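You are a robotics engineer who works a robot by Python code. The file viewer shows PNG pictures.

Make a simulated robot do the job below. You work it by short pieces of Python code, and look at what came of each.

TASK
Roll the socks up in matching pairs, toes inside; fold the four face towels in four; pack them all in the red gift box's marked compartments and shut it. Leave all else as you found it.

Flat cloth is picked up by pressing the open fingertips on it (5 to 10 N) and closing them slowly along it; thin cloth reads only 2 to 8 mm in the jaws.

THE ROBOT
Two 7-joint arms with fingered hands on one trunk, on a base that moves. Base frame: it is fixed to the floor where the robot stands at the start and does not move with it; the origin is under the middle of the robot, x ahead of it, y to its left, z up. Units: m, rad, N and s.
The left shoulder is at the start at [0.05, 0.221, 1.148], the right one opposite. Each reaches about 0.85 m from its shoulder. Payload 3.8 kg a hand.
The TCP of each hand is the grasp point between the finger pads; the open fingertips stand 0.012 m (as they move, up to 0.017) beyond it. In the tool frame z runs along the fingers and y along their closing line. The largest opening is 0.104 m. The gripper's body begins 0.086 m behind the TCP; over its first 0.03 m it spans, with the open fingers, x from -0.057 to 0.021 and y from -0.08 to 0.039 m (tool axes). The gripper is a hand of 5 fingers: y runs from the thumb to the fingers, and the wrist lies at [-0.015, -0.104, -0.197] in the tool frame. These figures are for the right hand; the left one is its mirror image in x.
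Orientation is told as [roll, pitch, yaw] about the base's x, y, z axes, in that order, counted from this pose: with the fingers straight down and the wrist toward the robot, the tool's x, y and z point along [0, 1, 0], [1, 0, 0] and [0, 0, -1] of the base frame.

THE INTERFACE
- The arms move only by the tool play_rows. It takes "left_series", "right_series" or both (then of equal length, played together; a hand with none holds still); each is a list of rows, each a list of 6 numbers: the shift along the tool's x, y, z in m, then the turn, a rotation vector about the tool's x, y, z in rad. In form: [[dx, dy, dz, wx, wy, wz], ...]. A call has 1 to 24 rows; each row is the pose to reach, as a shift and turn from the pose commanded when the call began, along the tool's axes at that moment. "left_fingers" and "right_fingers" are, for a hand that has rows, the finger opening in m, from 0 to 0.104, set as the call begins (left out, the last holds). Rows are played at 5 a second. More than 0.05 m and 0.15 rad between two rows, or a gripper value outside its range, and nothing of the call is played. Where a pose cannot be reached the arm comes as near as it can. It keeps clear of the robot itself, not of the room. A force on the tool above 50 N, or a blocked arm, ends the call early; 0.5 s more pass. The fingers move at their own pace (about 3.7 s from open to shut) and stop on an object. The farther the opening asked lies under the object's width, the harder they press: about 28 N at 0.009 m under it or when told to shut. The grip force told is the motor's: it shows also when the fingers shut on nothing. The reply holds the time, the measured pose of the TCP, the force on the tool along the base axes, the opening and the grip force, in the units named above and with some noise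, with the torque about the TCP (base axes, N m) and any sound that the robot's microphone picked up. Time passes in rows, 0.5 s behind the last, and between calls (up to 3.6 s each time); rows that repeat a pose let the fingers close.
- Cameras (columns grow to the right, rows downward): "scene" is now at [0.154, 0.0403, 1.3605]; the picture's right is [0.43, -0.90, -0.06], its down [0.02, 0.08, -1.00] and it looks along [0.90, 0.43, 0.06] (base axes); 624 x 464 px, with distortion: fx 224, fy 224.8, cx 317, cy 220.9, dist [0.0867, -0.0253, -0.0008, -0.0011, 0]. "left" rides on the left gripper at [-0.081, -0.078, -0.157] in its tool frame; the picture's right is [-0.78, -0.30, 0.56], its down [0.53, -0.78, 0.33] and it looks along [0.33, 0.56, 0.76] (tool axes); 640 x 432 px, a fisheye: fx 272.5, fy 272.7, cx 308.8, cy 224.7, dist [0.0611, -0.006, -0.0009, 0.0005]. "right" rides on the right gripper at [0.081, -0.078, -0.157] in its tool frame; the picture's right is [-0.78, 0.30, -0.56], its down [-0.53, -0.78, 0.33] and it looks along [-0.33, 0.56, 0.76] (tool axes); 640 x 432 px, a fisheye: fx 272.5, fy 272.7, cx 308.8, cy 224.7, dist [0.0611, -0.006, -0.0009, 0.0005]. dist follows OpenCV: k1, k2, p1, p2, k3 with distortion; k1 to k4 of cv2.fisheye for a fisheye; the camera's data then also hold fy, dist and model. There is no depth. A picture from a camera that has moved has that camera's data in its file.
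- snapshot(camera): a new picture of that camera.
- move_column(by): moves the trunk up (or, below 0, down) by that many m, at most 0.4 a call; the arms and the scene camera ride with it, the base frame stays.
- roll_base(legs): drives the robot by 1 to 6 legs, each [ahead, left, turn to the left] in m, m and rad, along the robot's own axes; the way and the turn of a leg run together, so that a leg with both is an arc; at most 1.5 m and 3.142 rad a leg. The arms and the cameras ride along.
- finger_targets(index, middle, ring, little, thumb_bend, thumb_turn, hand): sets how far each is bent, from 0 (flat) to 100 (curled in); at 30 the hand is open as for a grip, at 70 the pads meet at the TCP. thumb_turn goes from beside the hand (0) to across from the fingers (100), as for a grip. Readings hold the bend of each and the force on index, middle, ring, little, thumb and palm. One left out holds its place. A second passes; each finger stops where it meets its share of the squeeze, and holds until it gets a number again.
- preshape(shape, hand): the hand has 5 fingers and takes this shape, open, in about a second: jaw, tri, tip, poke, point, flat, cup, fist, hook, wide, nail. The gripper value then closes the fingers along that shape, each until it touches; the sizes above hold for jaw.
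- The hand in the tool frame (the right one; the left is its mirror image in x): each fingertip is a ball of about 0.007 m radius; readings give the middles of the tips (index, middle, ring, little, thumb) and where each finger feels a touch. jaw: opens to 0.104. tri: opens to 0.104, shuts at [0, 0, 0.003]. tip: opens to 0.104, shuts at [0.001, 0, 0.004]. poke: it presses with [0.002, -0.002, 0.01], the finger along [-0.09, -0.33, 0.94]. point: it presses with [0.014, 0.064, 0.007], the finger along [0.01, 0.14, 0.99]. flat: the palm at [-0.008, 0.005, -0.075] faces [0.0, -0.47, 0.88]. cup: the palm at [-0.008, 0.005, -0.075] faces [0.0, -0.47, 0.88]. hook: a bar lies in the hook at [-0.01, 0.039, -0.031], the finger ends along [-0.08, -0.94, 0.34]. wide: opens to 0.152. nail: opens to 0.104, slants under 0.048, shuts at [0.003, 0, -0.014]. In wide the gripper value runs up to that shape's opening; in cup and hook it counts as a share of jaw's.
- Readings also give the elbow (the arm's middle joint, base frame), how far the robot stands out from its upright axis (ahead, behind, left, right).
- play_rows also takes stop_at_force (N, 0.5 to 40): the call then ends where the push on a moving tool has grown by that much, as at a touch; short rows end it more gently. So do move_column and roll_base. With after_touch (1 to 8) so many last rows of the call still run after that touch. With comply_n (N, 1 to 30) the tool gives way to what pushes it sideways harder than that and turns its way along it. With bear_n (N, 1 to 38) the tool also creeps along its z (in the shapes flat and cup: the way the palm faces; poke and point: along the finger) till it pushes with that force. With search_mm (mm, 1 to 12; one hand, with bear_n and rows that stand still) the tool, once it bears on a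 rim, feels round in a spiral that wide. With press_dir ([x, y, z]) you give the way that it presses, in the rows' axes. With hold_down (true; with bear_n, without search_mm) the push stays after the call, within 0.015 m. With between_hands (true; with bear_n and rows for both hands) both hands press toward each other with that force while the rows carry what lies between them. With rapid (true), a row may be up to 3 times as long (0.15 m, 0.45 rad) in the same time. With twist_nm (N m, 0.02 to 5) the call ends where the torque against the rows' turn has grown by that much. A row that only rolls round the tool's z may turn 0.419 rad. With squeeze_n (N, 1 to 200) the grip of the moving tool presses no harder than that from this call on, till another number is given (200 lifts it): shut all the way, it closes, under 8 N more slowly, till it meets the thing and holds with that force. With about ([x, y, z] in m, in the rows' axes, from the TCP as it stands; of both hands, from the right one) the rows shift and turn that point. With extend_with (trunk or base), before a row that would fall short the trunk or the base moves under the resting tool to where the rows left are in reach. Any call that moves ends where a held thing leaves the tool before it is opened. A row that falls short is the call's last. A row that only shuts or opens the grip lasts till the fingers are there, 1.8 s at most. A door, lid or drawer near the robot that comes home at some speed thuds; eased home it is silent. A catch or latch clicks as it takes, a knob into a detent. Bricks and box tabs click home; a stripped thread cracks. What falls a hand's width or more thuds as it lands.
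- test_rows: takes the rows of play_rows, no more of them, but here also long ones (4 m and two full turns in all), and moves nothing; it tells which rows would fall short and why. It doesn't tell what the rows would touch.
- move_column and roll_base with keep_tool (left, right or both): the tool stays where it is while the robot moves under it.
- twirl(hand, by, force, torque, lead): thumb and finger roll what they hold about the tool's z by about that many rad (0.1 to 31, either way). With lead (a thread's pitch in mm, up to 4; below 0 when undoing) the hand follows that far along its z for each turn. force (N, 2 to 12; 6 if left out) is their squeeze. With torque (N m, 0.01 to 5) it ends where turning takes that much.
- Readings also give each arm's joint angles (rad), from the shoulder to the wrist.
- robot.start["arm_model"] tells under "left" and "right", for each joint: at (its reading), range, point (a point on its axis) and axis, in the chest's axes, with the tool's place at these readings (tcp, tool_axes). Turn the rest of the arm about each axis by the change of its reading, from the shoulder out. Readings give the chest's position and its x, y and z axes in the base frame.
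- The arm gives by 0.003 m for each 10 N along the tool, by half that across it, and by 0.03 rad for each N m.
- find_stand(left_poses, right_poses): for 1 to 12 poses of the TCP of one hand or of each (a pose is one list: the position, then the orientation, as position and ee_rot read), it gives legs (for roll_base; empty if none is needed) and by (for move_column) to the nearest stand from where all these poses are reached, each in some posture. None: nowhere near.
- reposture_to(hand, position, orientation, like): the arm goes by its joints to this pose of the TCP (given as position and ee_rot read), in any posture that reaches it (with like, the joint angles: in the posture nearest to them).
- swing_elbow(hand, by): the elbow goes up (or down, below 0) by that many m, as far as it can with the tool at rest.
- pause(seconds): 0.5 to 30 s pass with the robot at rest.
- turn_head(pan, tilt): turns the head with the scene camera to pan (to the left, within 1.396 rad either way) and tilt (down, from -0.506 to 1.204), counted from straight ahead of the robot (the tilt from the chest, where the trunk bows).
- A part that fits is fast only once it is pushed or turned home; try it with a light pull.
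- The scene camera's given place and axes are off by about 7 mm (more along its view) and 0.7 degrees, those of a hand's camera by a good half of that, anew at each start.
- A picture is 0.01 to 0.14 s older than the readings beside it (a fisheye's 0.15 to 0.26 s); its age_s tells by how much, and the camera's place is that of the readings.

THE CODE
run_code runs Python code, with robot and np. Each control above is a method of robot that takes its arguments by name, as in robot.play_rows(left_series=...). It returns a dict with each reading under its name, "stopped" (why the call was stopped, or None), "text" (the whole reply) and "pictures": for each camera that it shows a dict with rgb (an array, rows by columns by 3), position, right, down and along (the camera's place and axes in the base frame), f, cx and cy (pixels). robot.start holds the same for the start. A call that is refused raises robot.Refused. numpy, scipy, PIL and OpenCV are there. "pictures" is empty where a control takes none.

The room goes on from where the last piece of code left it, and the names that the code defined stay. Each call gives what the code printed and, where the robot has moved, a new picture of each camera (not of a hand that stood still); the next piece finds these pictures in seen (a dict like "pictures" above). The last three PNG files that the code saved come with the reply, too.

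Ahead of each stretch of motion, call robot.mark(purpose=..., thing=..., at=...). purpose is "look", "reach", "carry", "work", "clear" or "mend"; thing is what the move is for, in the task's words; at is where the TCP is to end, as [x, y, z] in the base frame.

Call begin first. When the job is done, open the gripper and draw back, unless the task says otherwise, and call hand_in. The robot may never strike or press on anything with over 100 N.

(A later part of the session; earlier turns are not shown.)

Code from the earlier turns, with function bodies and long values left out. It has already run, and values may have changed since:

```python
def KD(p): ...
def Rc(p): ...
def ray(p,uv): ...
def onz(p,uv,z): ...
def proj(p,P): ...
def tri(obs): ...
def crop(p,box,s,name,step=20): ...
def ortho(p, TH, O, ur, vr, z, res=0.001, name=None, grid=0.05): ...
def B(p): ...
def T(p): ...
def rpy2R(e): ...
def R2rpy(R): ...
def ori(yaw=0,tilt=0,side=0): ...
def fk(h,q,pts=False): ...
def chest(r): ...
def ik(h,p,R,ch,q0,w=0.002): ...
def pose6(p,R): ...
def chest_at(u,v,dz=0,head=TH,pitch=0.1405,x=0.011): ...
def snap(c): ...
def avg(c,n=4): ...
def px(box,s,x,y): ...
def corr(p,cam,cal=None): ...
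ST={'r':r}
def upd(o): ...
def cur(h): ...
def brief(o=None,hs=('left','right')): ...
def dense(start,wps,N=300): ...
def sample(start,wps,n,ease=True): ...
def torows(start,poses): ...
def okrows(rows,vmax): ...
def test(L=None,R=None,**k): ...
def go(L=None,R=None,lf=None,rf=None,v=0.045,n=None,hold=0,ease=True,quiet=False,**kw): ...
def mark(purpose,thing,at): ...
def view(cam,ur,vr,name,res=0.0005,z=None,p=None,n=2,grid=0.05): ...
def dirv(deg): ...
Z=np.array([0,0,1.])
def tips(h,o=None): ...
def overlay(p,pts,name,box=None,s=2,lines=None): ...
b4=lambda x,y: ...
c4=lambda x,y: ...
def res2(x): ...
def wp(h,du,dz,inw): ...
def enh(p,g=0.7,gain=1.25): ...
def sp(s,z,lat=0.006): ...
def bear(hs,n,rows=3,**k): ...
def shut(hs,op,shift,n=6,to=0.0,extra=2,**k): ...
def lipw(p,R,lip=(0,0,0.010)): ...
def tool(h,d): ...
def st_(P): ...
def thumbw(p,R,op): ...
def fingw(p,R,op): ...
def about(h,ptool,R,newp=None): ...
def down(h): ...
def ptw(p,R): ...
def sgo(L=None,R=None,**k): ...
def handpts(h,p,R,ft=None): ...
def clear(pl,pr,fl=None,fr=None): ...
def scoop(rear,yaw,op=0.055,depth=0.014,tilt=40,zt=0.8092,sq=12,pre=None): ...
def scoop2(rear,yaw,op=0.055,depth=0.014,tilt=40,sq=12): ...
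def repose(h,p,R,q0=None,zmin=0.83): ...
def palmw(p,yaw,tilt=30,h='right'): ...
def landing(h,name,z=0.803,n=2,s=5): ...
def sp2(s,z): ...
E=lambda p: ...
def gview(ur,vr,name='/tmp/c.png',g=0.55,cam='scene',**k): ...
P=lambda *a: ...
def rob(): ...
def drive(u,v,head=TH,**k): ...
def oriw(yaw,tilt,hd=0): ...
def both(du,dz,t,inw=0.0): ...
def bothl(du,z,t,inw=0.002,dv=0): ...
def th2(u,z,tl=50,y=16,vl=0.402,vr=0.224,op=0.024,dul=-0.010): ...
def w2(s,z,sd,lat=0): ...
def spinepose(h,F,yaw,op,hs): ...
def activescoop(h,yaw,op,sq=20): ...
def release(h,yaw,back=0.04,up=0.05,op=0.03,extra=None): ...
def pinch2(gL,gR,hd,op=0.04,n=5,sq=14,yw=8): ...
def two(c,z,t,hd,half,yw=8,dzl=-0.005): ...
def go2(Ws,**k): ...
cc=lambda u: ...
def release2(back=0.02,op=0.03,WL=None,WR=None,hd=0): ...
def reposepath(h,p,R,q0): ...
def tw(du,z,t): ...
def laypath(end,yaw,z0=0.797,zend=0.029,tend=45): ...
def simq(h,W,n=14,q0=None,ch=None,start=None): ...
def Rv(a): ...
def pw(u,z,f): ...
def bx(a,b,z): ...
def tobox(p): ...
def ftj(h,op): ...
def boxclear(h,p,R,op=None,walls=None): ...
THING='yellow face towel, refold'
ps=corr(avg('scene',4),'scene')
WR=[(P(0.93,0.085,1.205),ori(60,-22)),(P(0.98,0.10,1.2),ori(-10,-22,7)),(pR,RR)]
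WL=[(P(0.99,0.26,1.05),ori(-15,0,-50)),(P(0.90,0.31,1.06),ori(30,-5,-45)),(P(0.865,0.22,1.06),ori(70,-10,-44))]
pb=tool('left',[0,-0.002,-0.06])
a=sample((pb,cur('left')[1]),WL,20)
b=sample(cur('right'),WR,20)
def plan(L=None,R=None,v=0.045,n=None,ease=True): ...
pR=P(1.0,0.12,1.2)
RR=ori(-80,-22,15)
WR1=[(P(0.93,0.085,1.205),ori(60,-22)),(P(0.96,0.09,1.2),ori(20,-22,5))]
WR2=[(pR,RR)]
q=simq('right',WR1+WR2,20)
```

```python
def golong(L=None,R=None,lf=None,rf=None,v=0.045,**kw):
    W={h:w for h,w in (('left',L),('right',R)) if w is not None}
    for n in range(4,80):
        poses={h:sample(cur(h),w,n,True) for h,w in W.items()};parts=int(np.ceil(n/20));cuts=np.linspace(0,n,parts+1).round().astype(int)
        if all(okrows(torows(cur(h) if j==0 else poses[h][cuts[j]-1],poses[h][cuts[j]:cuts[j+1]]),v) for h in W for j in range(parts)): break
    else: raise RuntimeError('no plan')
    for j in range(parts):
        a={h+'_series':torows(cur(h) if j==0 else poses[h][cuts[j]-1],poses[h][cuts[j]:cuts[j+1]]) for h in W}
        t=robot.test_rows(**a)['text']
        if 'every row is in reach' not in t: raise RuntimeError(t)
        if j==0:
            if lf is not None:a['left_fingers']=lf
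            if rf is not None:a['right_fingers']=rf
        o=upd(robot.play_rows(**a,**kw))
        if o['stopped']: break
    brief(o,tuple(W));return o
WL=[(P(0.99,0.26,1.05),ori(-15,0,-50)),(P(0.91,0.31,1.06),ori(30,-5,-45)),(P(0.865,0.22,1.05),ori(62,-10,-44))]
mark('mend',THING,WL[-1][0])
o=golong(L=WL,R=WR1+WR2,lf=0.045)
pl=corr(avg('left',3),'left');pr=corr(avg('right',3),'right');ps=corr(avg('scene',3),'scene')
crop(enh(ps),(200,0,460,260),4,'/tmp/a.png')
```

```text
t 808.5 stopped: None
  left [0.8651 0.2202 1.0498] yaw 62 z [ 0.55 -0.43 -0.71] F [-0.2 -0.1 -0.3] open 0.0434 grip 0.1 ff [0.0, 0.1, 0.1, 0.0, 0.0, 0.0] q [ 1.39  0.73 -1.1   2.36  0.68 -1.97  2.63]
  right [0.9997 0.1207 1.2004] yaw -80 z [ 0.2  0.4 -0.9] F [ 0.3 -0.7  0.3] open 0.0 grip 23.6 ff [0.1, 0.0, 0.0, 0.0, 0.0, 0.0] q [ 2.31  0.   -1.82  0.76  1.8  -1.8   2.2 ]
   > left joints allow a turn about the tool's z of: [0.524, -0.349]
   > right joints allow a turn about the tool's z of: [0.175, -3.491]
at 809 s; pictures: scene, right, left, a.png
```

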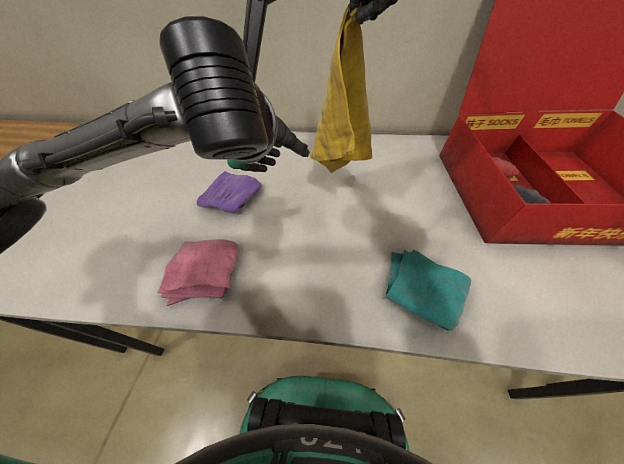

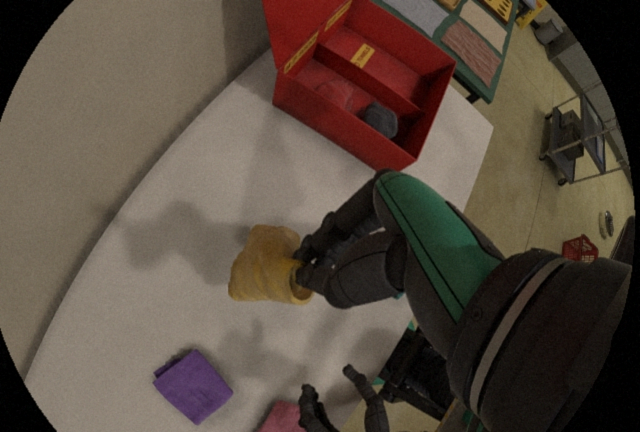

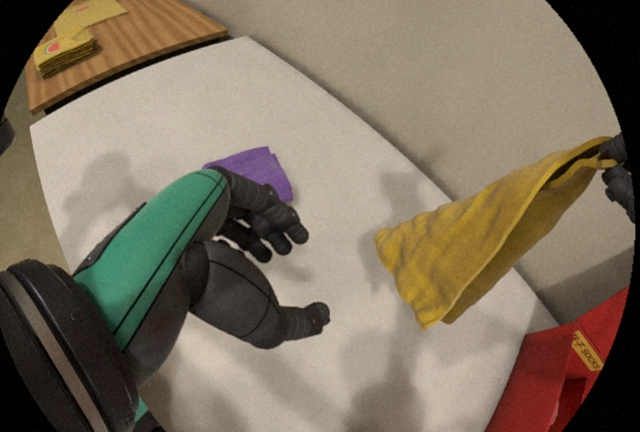

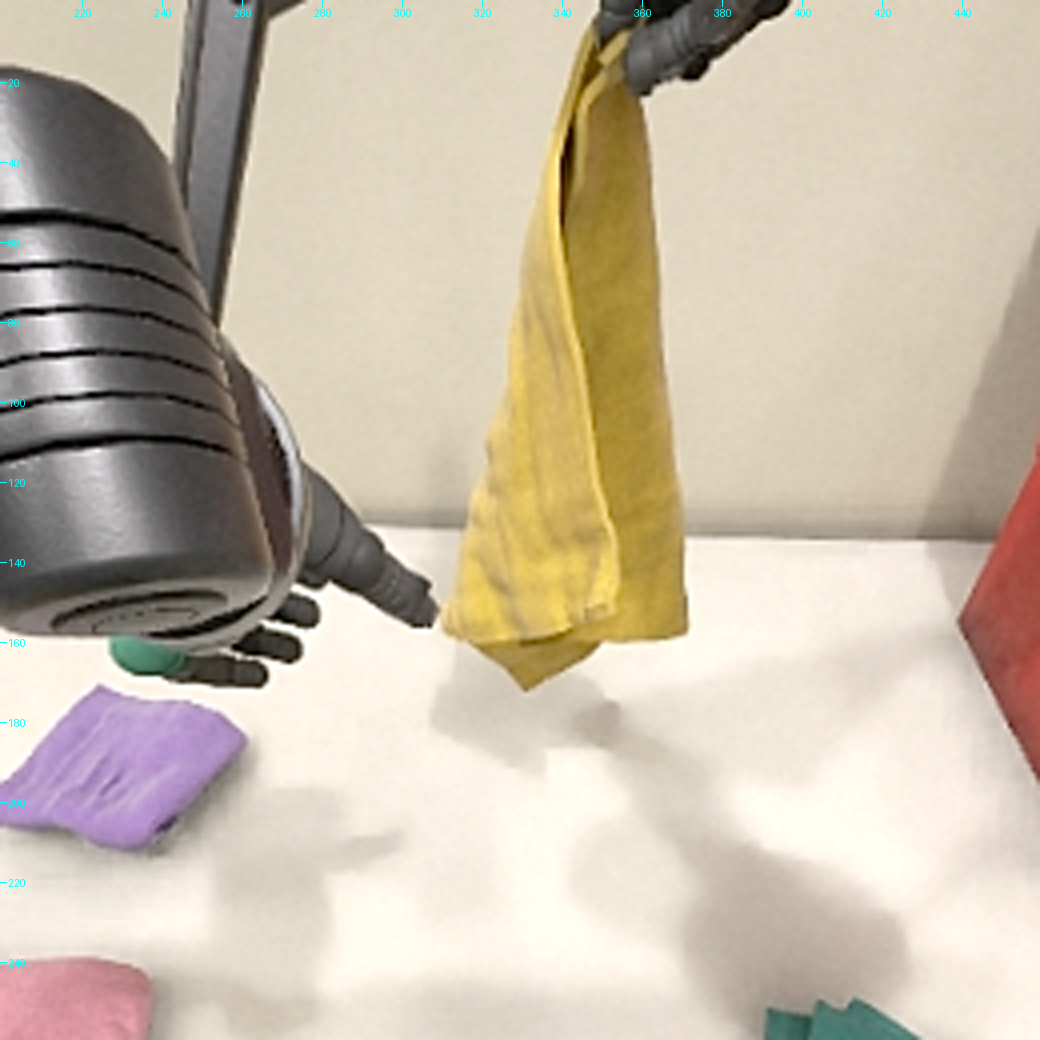

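```python
crop(enh(pl),(350,120,640,350),4,'/tmp/b.png')
crop(enh(pr,0.6,1.4),(200,200,360,330),6,'/tmp/c.png')
X,e=tri([(pl,np.array([[422,328.]])),(ps,np.array([[353,152.]]))]);X=T(X);print(X.round(3),e)
X,e=tri([(pl,np.array([[376,235.]])),(ps,np.array([[310,154.]]))]);X=T(X);print(X.round(3),e)
```

```text
[0.929 0.11  1.003] [0.0024, 0.0024]
[1.01  0.208 0.939] [0.0014, 0.0014]
at 809 s; pictures: b.png, c.png
```

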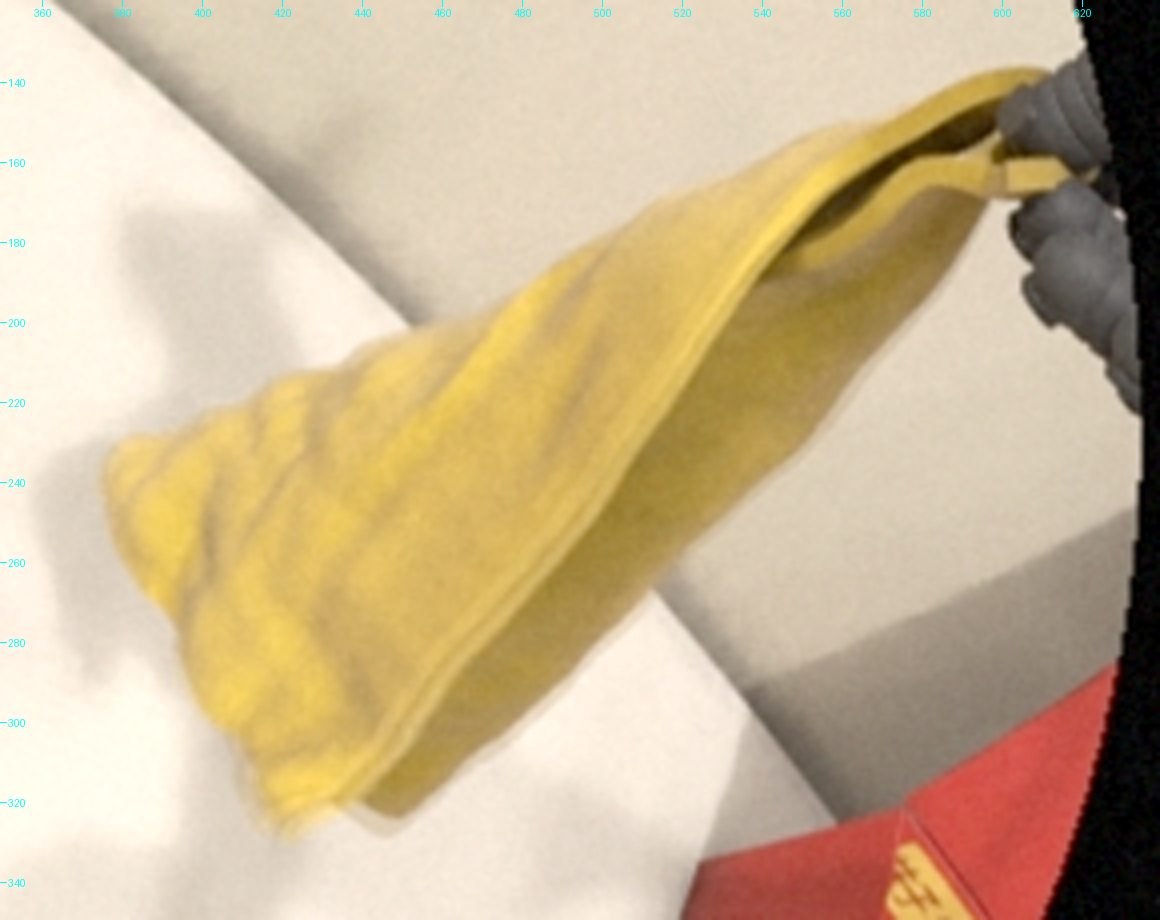

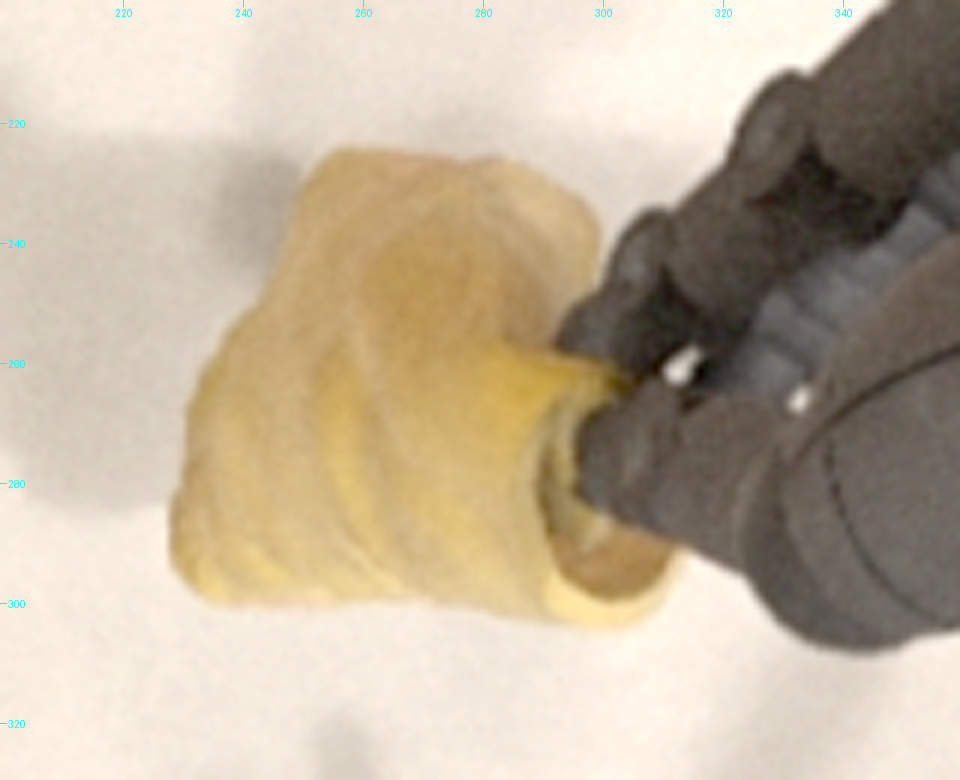

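```python
Cn=P(0.929,0.110,1.003)
pts=[]
for a,b in [((446,306),(353,134)),((405,302),(338,158)),((500,245),(347,97))]:
    X,e=tri([(pl,np.array([a],float)),(ps,np.array([b],float))]);print(T(X).round(3),e)
pg=Cn+dirv(45)*0.02+Z*0.006
for yaw,tilt,side in [(75,-10,-42),(80,-15,-42),(85,-20,-45),(80,0,-42),(90,-25,-50)]:
    R=ori(yaw,tilt,side);z=T(R[:,2]);W=[(pg-z*0.05,R),(pg,R)]
    q=simq('left',W,10);print(yaw,tilt,side,z.round(2),q[-1].round(2),q[:,-1].max().round(4),clear((pg,R),cur('right'))[0]);test(L=W)
```

```text
[0.947 0.114 1.03 ] [0.0027, 0.0027]
[0.949 0.136 0.976] [0.0012, 0.0012]
[0.989 0.126 1.081] [0.0026, 0.0026]
75 -10 -42 [ 0.61 -0.3  -0.73] [ 1.67  0.29 -1.5   1.79  0.76 -1.9   2.95  0.  ] 0.0054 0.036
5 rows: every row is in reach
left fingertips at the last pose, as now bent (base frame): [[0.716, 0.653, 1.005], [0.704, 0.647, 0.994], [0.691, 0.642, 0.985], [0.67, 0.638, 0.985], [0.729, 0.596, 1.013]]
80 -15 -42 [ 0.63 -0.31 -0.72] [ 1.55  0.28 -1.37  1.77  0.7  -1.96  2.95  0.  ] 0.0186 0.03
5 rows: left hand would fall short: row 3 (row 3: joint 6, 7 at its end (1 is at the shoulder); short by 0.01 m and 0.052 rad; another posture of the arm reaches the last pose; with extend_with the robot looks for a place from which the rows are in reach)
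left fingertips at the last pose, as now bent (base frame): [[0.713, 0.653, 1.003], [0.703, 0.645, 0.992], [0.69, 0.638, 0.983], [0.67, 0.631, 0.983], [0.731, 0.597, 1.015]]
85 -20 -45 [ 0.68 -0.3  -0.66] [ 1.4   0.28 -1.23  1.79  0.55 -1.96  2.95  0.02] 0.0344 0.035
6 rows: left hand would fall short: row 3, 4, 5, 6 (row 3: joint 6, 7 at its end (1 is at the shoulder); short by 0.015 m and 0.07 rad; another posture of the arm reaches the last pose; with extend_with the robot looks for a place from which the rows are in reach)
left fingertips at the last pose, as now bent (base frame): [[0.711, 0.652, 1.001], [0.702, 0.642, 0.99], [0.691, 0.633, 0.98], [0.672, 0.625, 0.978], [0.733, 0.599, 1.018]]
80 0 -42 [ 0.66 -0.12 -0.74] [ 1.78  0.18 -1.65  1.68  0.83 -1.96  2.95  0.01] 0.0244 0.041
5 rows: left hand would fall short: row 3, 4 (row 3: joint 6, 7 at its end (1 is at the shoulder); short by 0.022 m and 0.105 rad; another posture of the arm reaches the last pose; with extend_with the robot looks for a place from which the rows are in reach)
left fingertips at the last pose, as now bent (base frame): [[0.713, 0.653, 1.011], [0.701, 0.648, 0.999], [0.688, 0.643, 0.99], [0.668, 0.637, 0.99], [0.732, 0.597, 1.007]]
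90 -25 -50 [ 0.77 -0.27 -0.58] [ 1.17  0.23 -1.06  1.84  0.25 -1.96  2.95  0.03] 0.052 0.049
8 rows: left hand would fall short: row 3, 4, 5, 6, 7, 8 (row 3: joint 6, 7 at its end (1 is at the shoulder); short by 0.004 m and 0.035 rad; the last pose is in reach with the trunk moved by -0.05 m; with extend_with the robot looks for a place from which the rows are in reach)
left fingertips at the last pose, as now bent (base frame): [[0.709, 0.65, 0.999], [0.703, 0.64, 0.987], [0.694, 0.629, 0.977], [0.676, 0.619, 0.974], [0.735, 0.602, 1.021]]
at 809 s; pictures: scene
```

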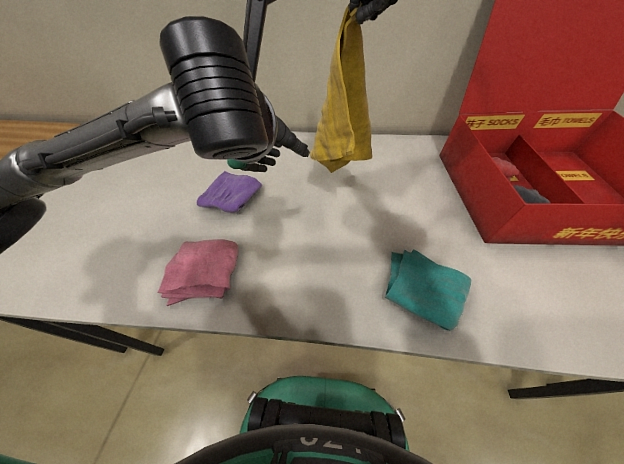

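```python
pg=P(0.949,0.124,1.006);R=ori(72,-8,-42);z=T(R[:,2])
mark('reach',THING,pg)
sgo(L=[(pg-z*0.045,R)],lf=0.05)
pl=corr(avg('left',3),'left');ps=corr(avg('scene',3),'scene');pr=corr(avg('right',3),'right')
t=tips('left');tt=t+(pg-cur('left')[0])
overlay(enh(pl),np.vstack([tt,pg]),'/tmp/b.png',(240,140,480,360),4)
overlay(enh(ps),np.vstack([tt,pg]),'/tmp/a.png',(270,60,400,190),7)
overlay(enh(pr,0.6,1.4),np.vstack([tt,pg]),'/tmp/c.png',(220,200,400,380),5)
```

```text
t 810.5 stopped: None
  left [0.9219 0.1374 1.0389] yaw 72 z [ 0.61 -0.31 -0.73] F [-0.4 -0.2 -0.2] open 0.0488 grip 0.0 ff [0.0, 0.1, 0.0, 0.1, 0.0, 0.1] q [ 1.62  0.35 -1.38  1.92  0.71 -2.01  2.84]
   > left joints allow a turn about the tool's z of: [6.283, -0.175]
at 813 s; pictures: scene, left, b.png, a.png, c.png
```

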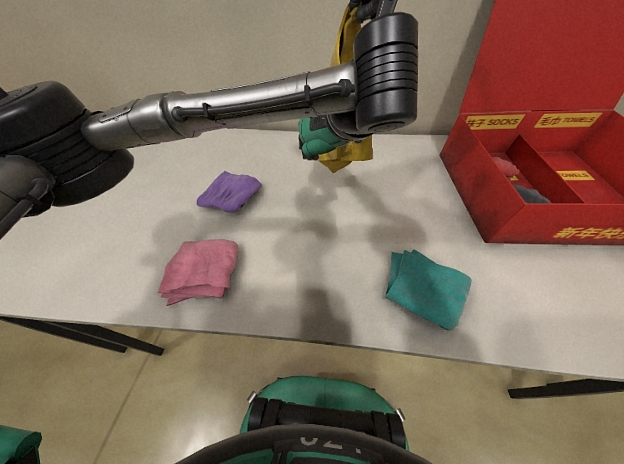

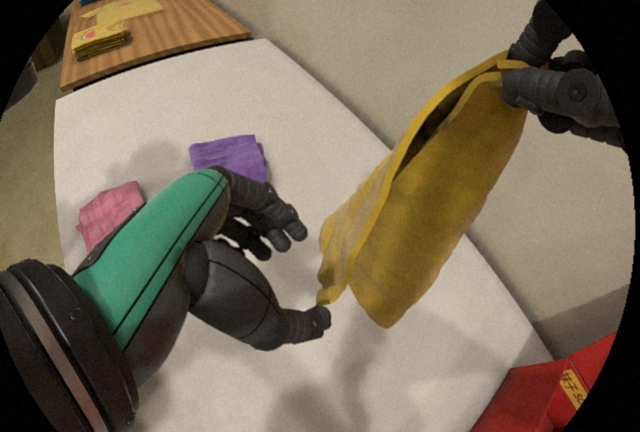

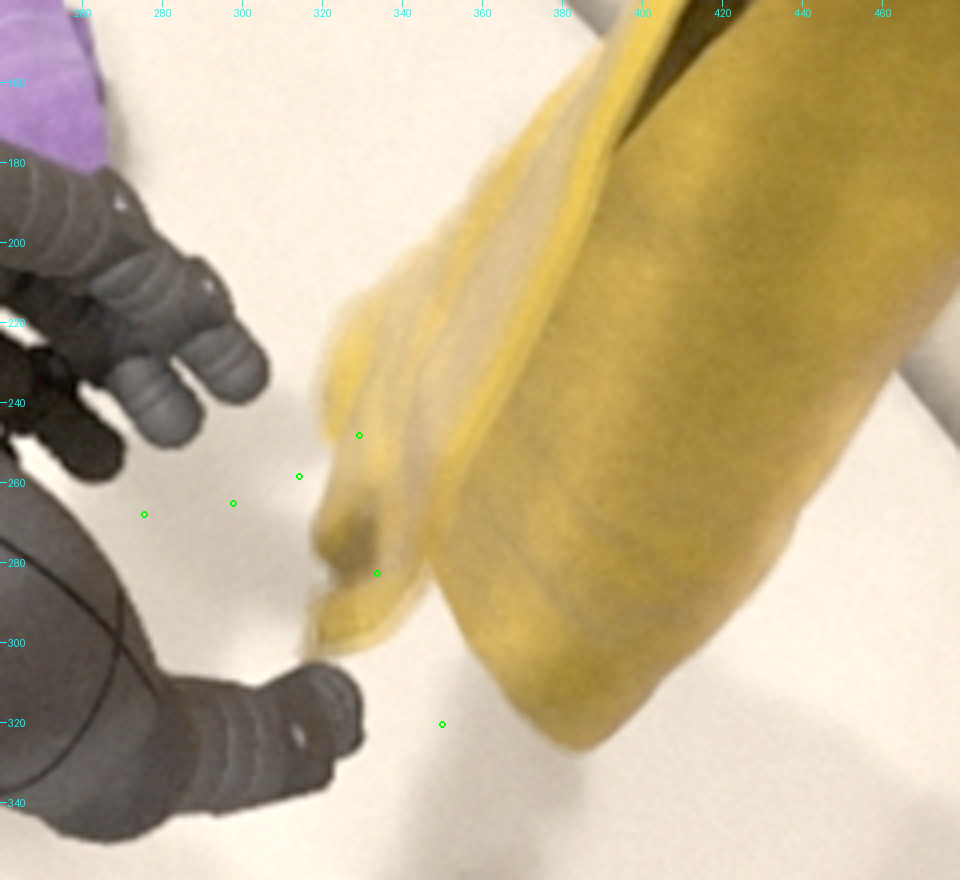

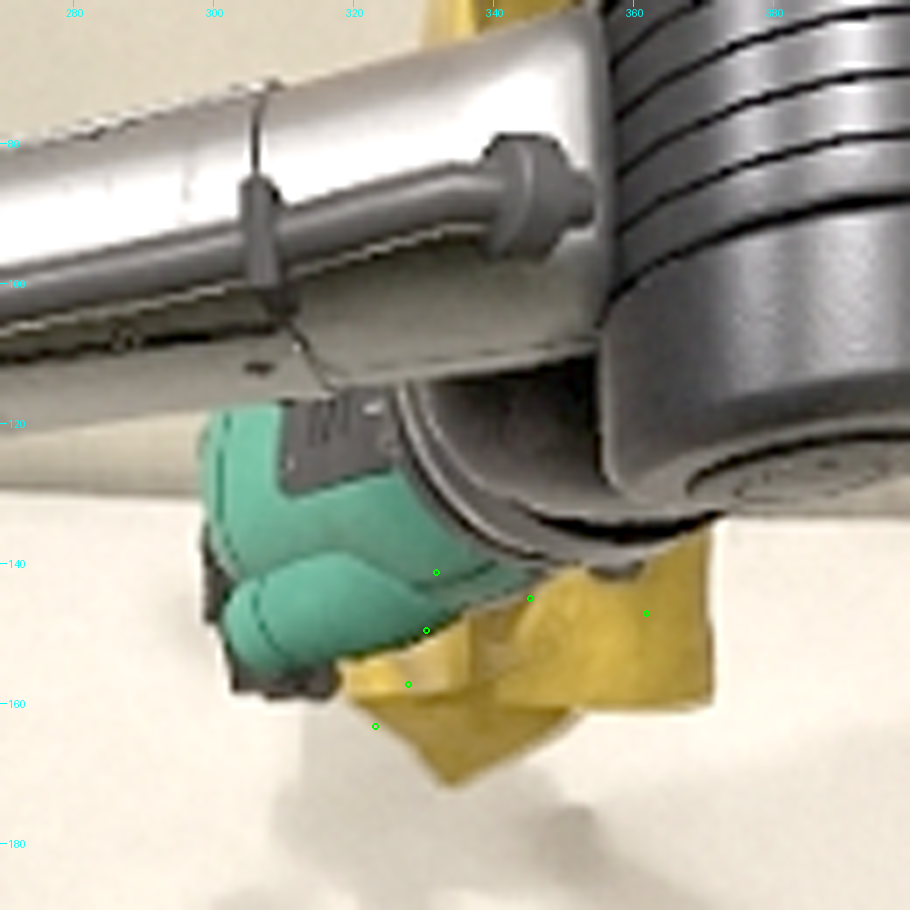

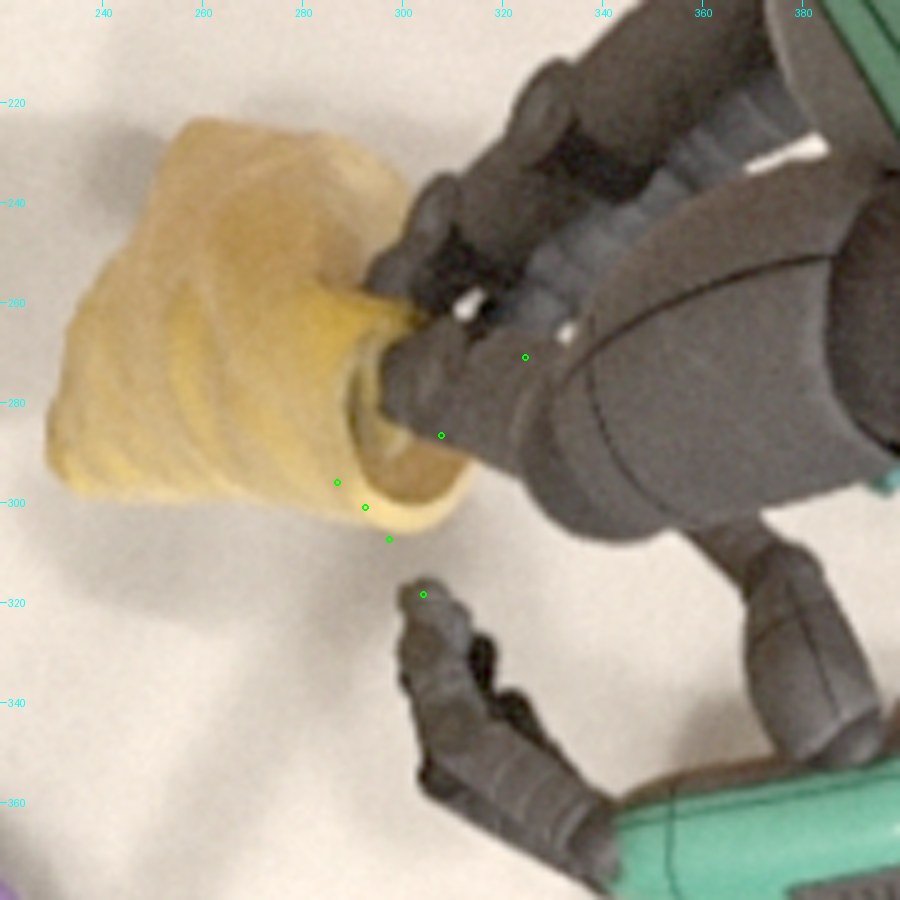

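```python
sgo(L=[(pg+T(R[:,1])*-0.002,None)],v=0.02)
o=shut(('left',),0.05,0,n=0,extra=0,squeeze_n=24);brief(o)
pl=corr(avg('left',3),'left')
overlay(enh(pl),tips('left'),'/tmp/b.png',(220,140,460,360),4)
```

```text
t 814.0 stopped: None
  left [0.9483 0.1218 1.007 ] yaw 72 z [ 0.61 -0.31 -0.73] F [-0.3 -0.1  0. ] open 0.0488 grip 0.0 ff [0.1, 0.1, 0.0, 0.0, 0.1, 0.0] q [ 1.58  0.29 -1.43  1.8   0.64 -1.92  2.83]
   > left joints allow a turn about the tool's z of: [6.283, -0.349]
t 818.6 stopped: None
  left [0.9479 0.1217 1.0071] yaw 72 z [ 0.61 -0.31 -0.73] F [-0.3 -0.1  0. ] open 0.0 grip 24.1 ff [0.1, 0.0, 0.1, 0.0, 0.0, 0.0] q [ 1.58  0.3  -1.43  1.8   0.64 -1.92  2.83]
  right [0.9999 0.1204 1.2004] yaw -80 z [ 0.2  0.4 -0.9] F [-0.2 -0.6  0.1] open 0.0 grip 24.3 ff [0.1, 0.0, 0.1, 0.1, 0.0, 0.0] q [ 2.33 -0.   -1.86  0.76  1.84 -1.79  2.2 ]
   > left joints allow a turn about the tool's z of: [6.283, -0.349]
at 819 s; pictures: scene, left, b.png
```

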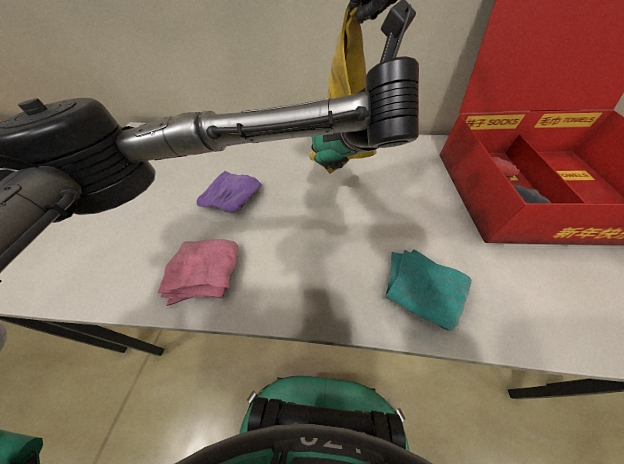

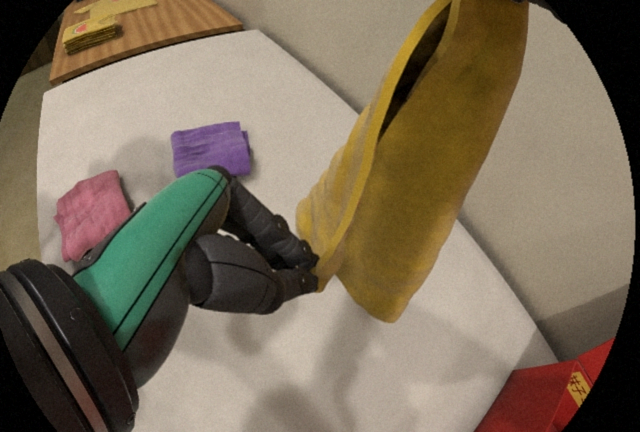

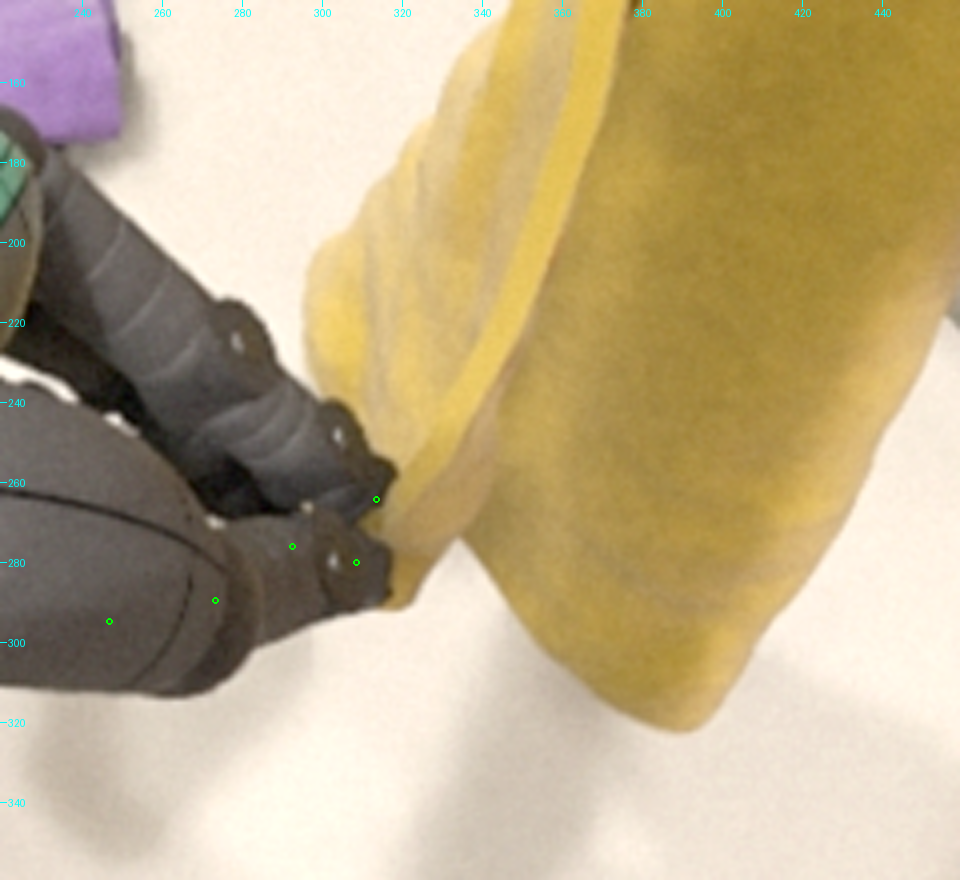

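```python
WL=[(P(0.915,0.19,1.045),ori(35,-4,-30)),(P(0.90,0.225,1.125),ori(-6,0,-8))]
WR=[(P(0.96,0.07,1.165),ori(-38,-12,12)),(P(0.90,0.025,1.13),ori(6,0,5))]
a=sample(cur('left'),WL,14);b=sample(cur('right'),WR,14)
print([float(clear(x,y)[0]) for x,y in zip(a,b)]);print([round(float(np.linalg.norm(x[0]-y[0])),3) for x,y in zip(a,b)])
for h,W in (('left',WL),('right',WR)):
    q=simq(h,W,14);print(q[-1].round(2),q[:,-1].max().round(4))
ok=min(float(clear(x,y)[0]) for x,y in zip(a,b))>0.02 and max(np.linalg.norm(x[0]-y[0]) for x,y in zip(a,b))<0.208
if ok:
    mark('work',THING,WL[-1][0]);o=sgo(L=WL,R=WR,v=0.03)
    upd(robot.pause(seconds=1.0)) if False else None
    ps=corr(avg('scene',3),'scene');crop(enh(ps),(200,0,480,280),4,'/tmp/a.png')
```

```text
[0.038, 0.04, 0.051, 0.061, 0.061, 0.066, 0.073, 0.081, 0.065, 0.046, 0.033, 0.029, 0.033, 0.036]
[0.198, 0.192, 0.185, 0.181, 0.178, 0.176, 0.176, 0.176, 0.178, 0.182, 0.187, 0.193, 0.198, 0.2]
[ 1.84  0.81 -1.21  1.93  1.33 -1.51  1.04  0.  ] 0.0
[ 2.37  0.84 -1.81  1.92  1.57 -1.25  1.04  0.  ] 0.0
t 822.1 stopped: None
  left [0.9007 0.226  1.1243] yaw -6 z [-0.02 -0.14 -0.99] F [-0.3  0.2 -0.3] open 0.0 grip 23.9 ff [0.1, 0.0, 0.0, 0.0, 0.1, 0.0] q [ 1.84  0.82 -1.22  1.92  1.34 -1.51  1.03]
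  right [0.8999 0.0249 1.1303] yaw 6 z [-0.01  0.09 -1.  ] F [ 0.4 -0.5  0.6] open 0.0 grip 23.7 ff [0.0, 0.1, 0.0, 0.0, 0.0, 0.1] q [ 2.37  0.84 -1.8   1.92  1.58 -1.25  1.04]
   > left joints allow a turn about the tool's z of: [2.443, -2.269]
   > right joints allow a turn about the tool's z of: [2.269, -2.443]
at 823 s; pictures: scene, right, left, a.png
```

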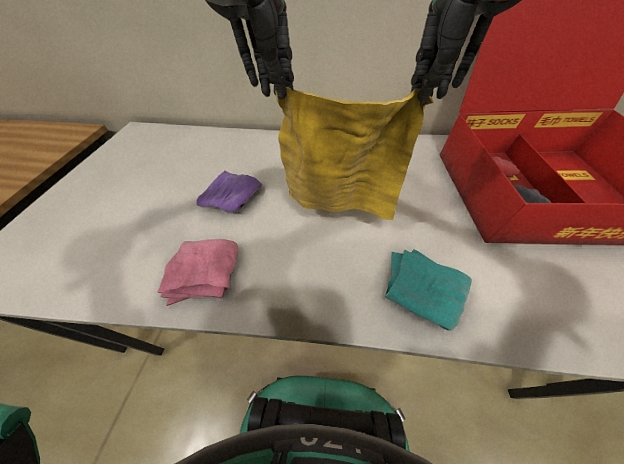

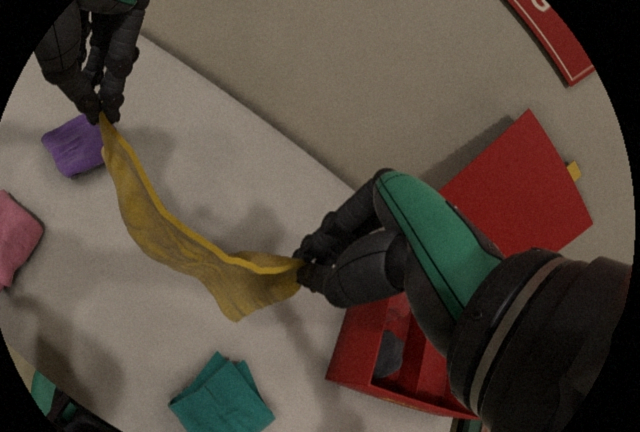

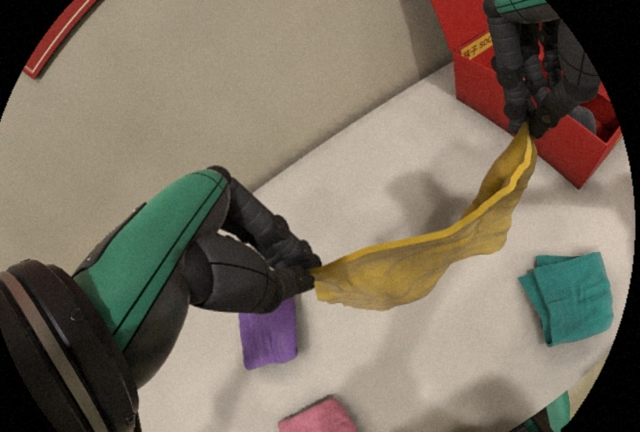

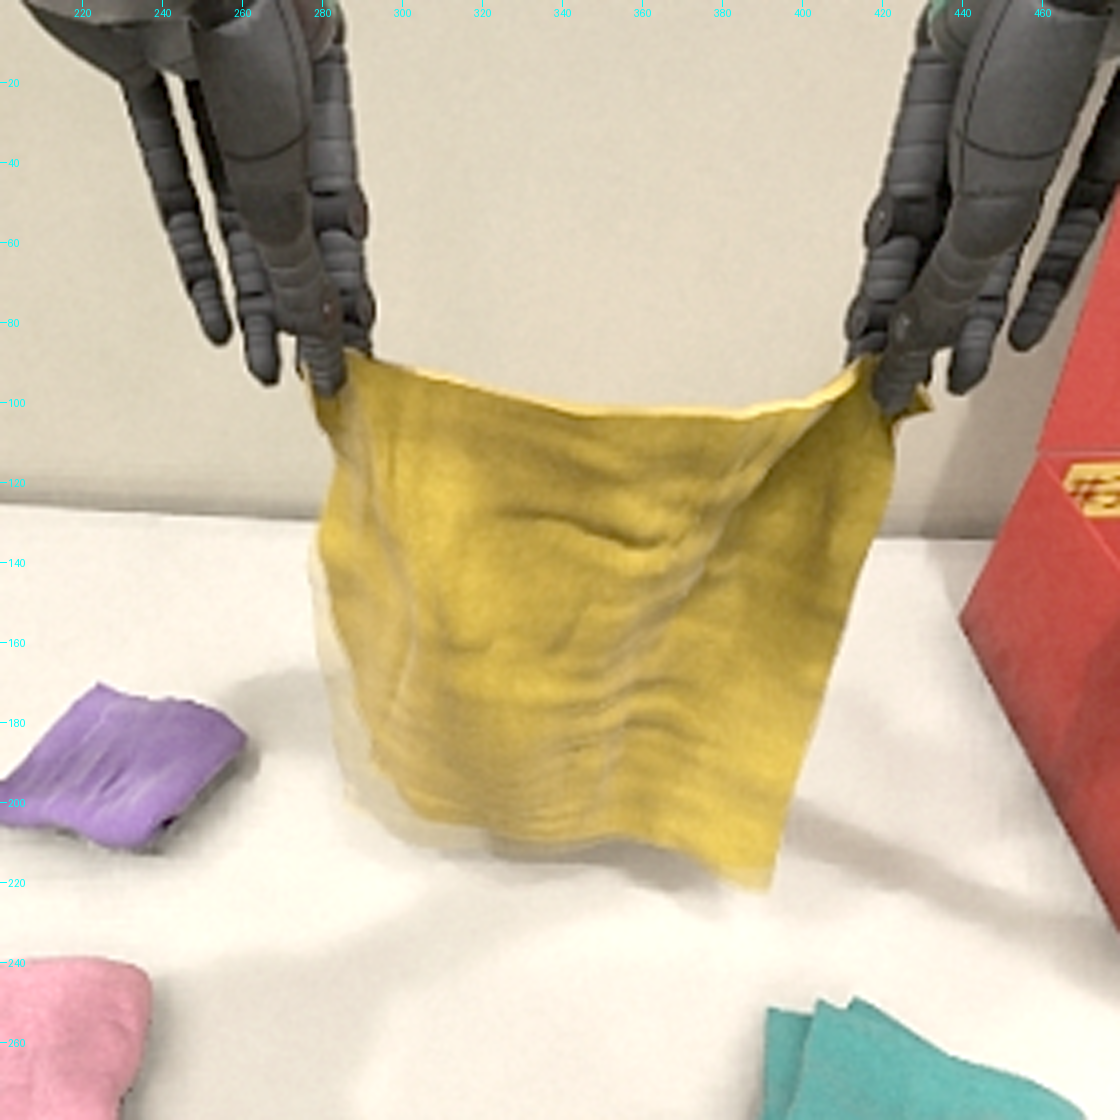

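```python
ps=corr(avg('scene',3),'scene');pl=corr(avg('left',3),'left');pr=corr(avg('right',3),'right')
crop(enh(ps),(260,60,450,240),6,'/tmp/a.png');crop(enh(pr,0.6,1.4),(80,90,360,340),4,'/tmp/b.png');crop(enh(pl),(270,100,570,330),4,'/tmp/c.png')
```

```text
at 827 s; pictures: a.png, b.png, c.png
```

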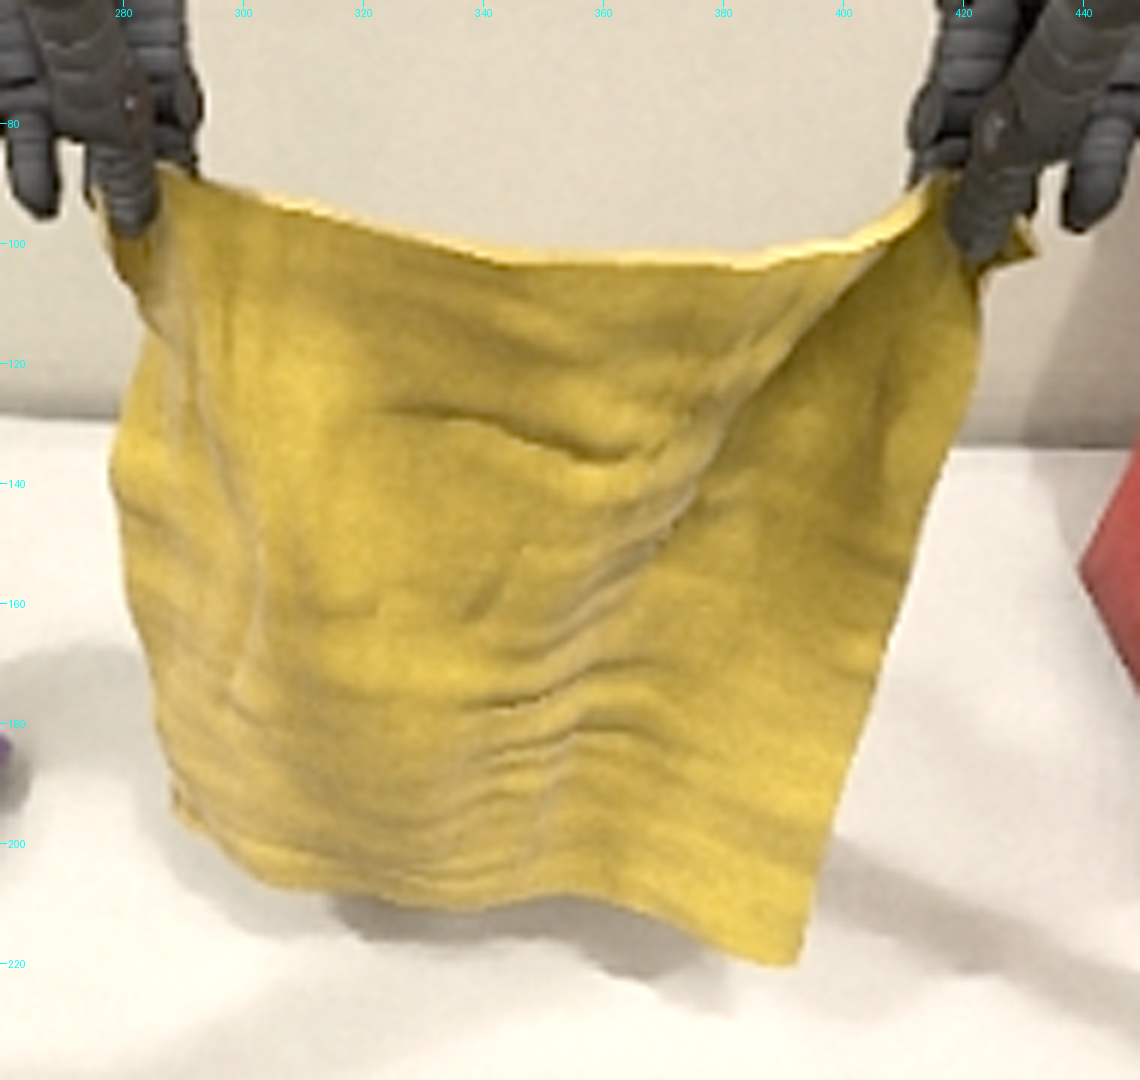

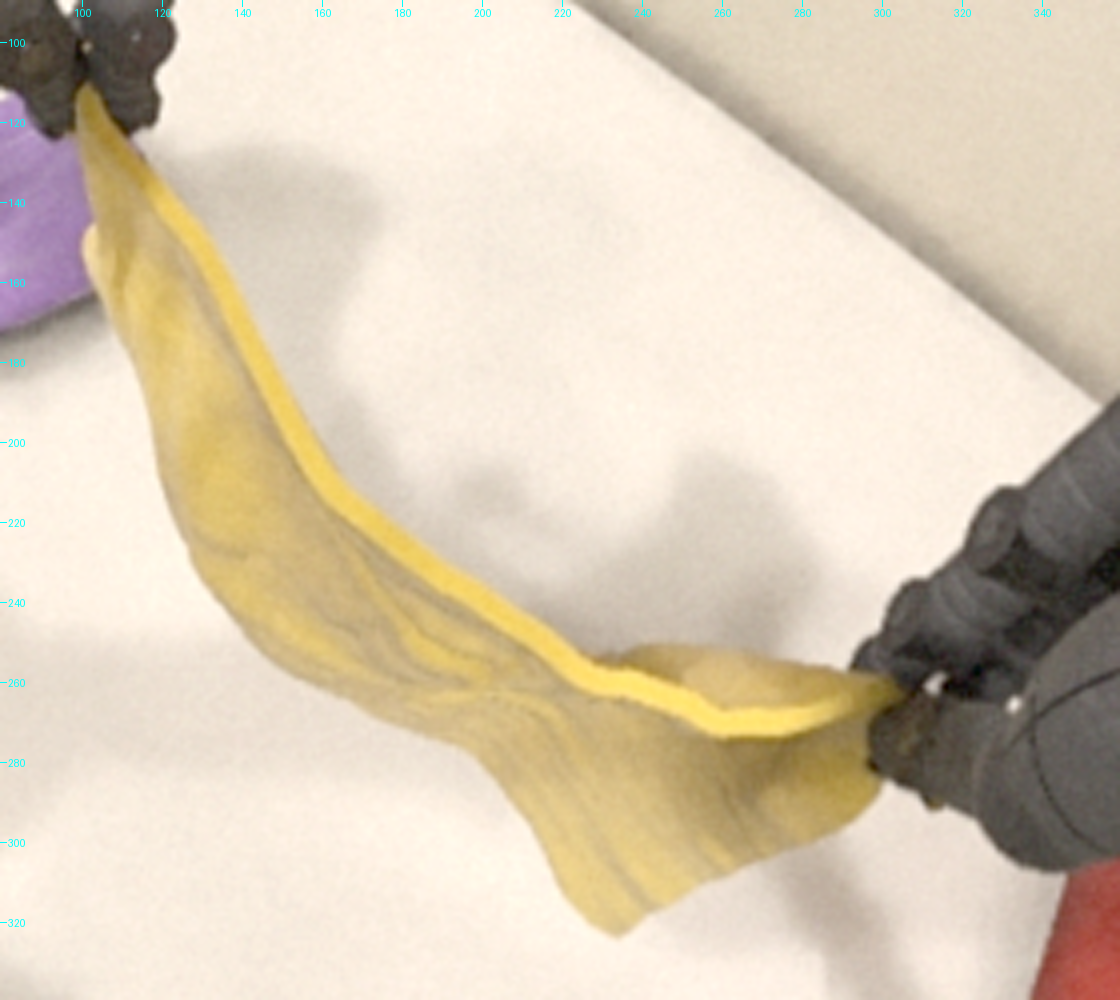

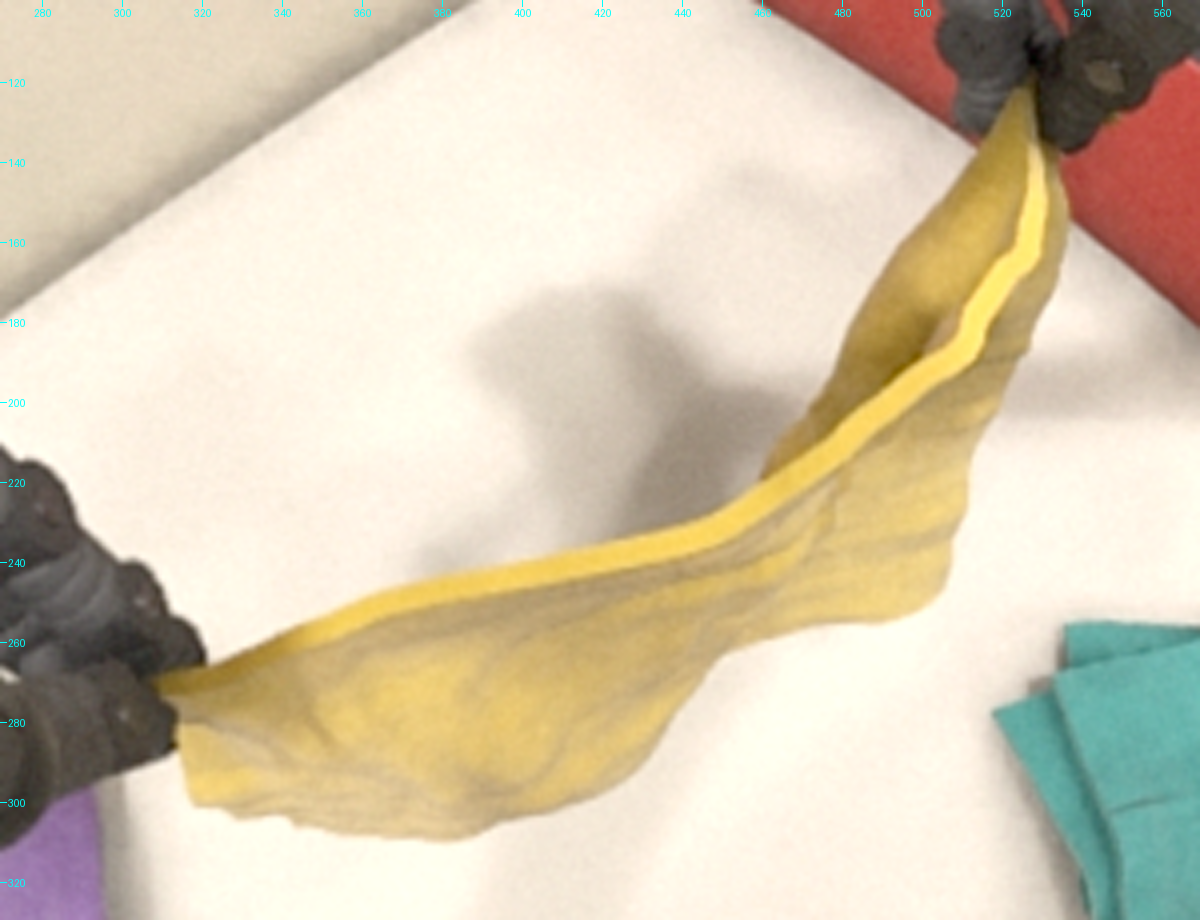

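```python
X,e=tri([(ps,np.array([[392,220.]])),(pr,np.array([[233,323.]])),(pl,np.array([[505,248.]]))]);print(T(X).round(3),e)
X,e=tri([(ps,np.array([[432,102.]])),(pr,np.array([[314,291.]]))]);print(T(X).round(3),e)
X,e=tri([(ps,np.array([[384,103.]])),(pr,np.array([[261,270.]])),(pl,np.array([[511,188.]]))]);print(T(X).round(3),e)
X,e=tri([(ps,np.array([[345,102.]])),(pr,np.array([[226,257.]])),(pl,np.array([[445,231.]]))]);print(T(X).round(3),e)
```

```text
[0.883 0.004 0.857] [0.001, 0.0025, 0.0034]
[0.892 0.008 1.113] [0.0017, 0.0017]
[0.877 0.068 1.117] [0.0103, 0.0162, 0.0086]
[0.876 0.113 1.115] [0.0196, 0.0358, 0.0171]
at 827 s; pictures: none, as the robot has not moved
```

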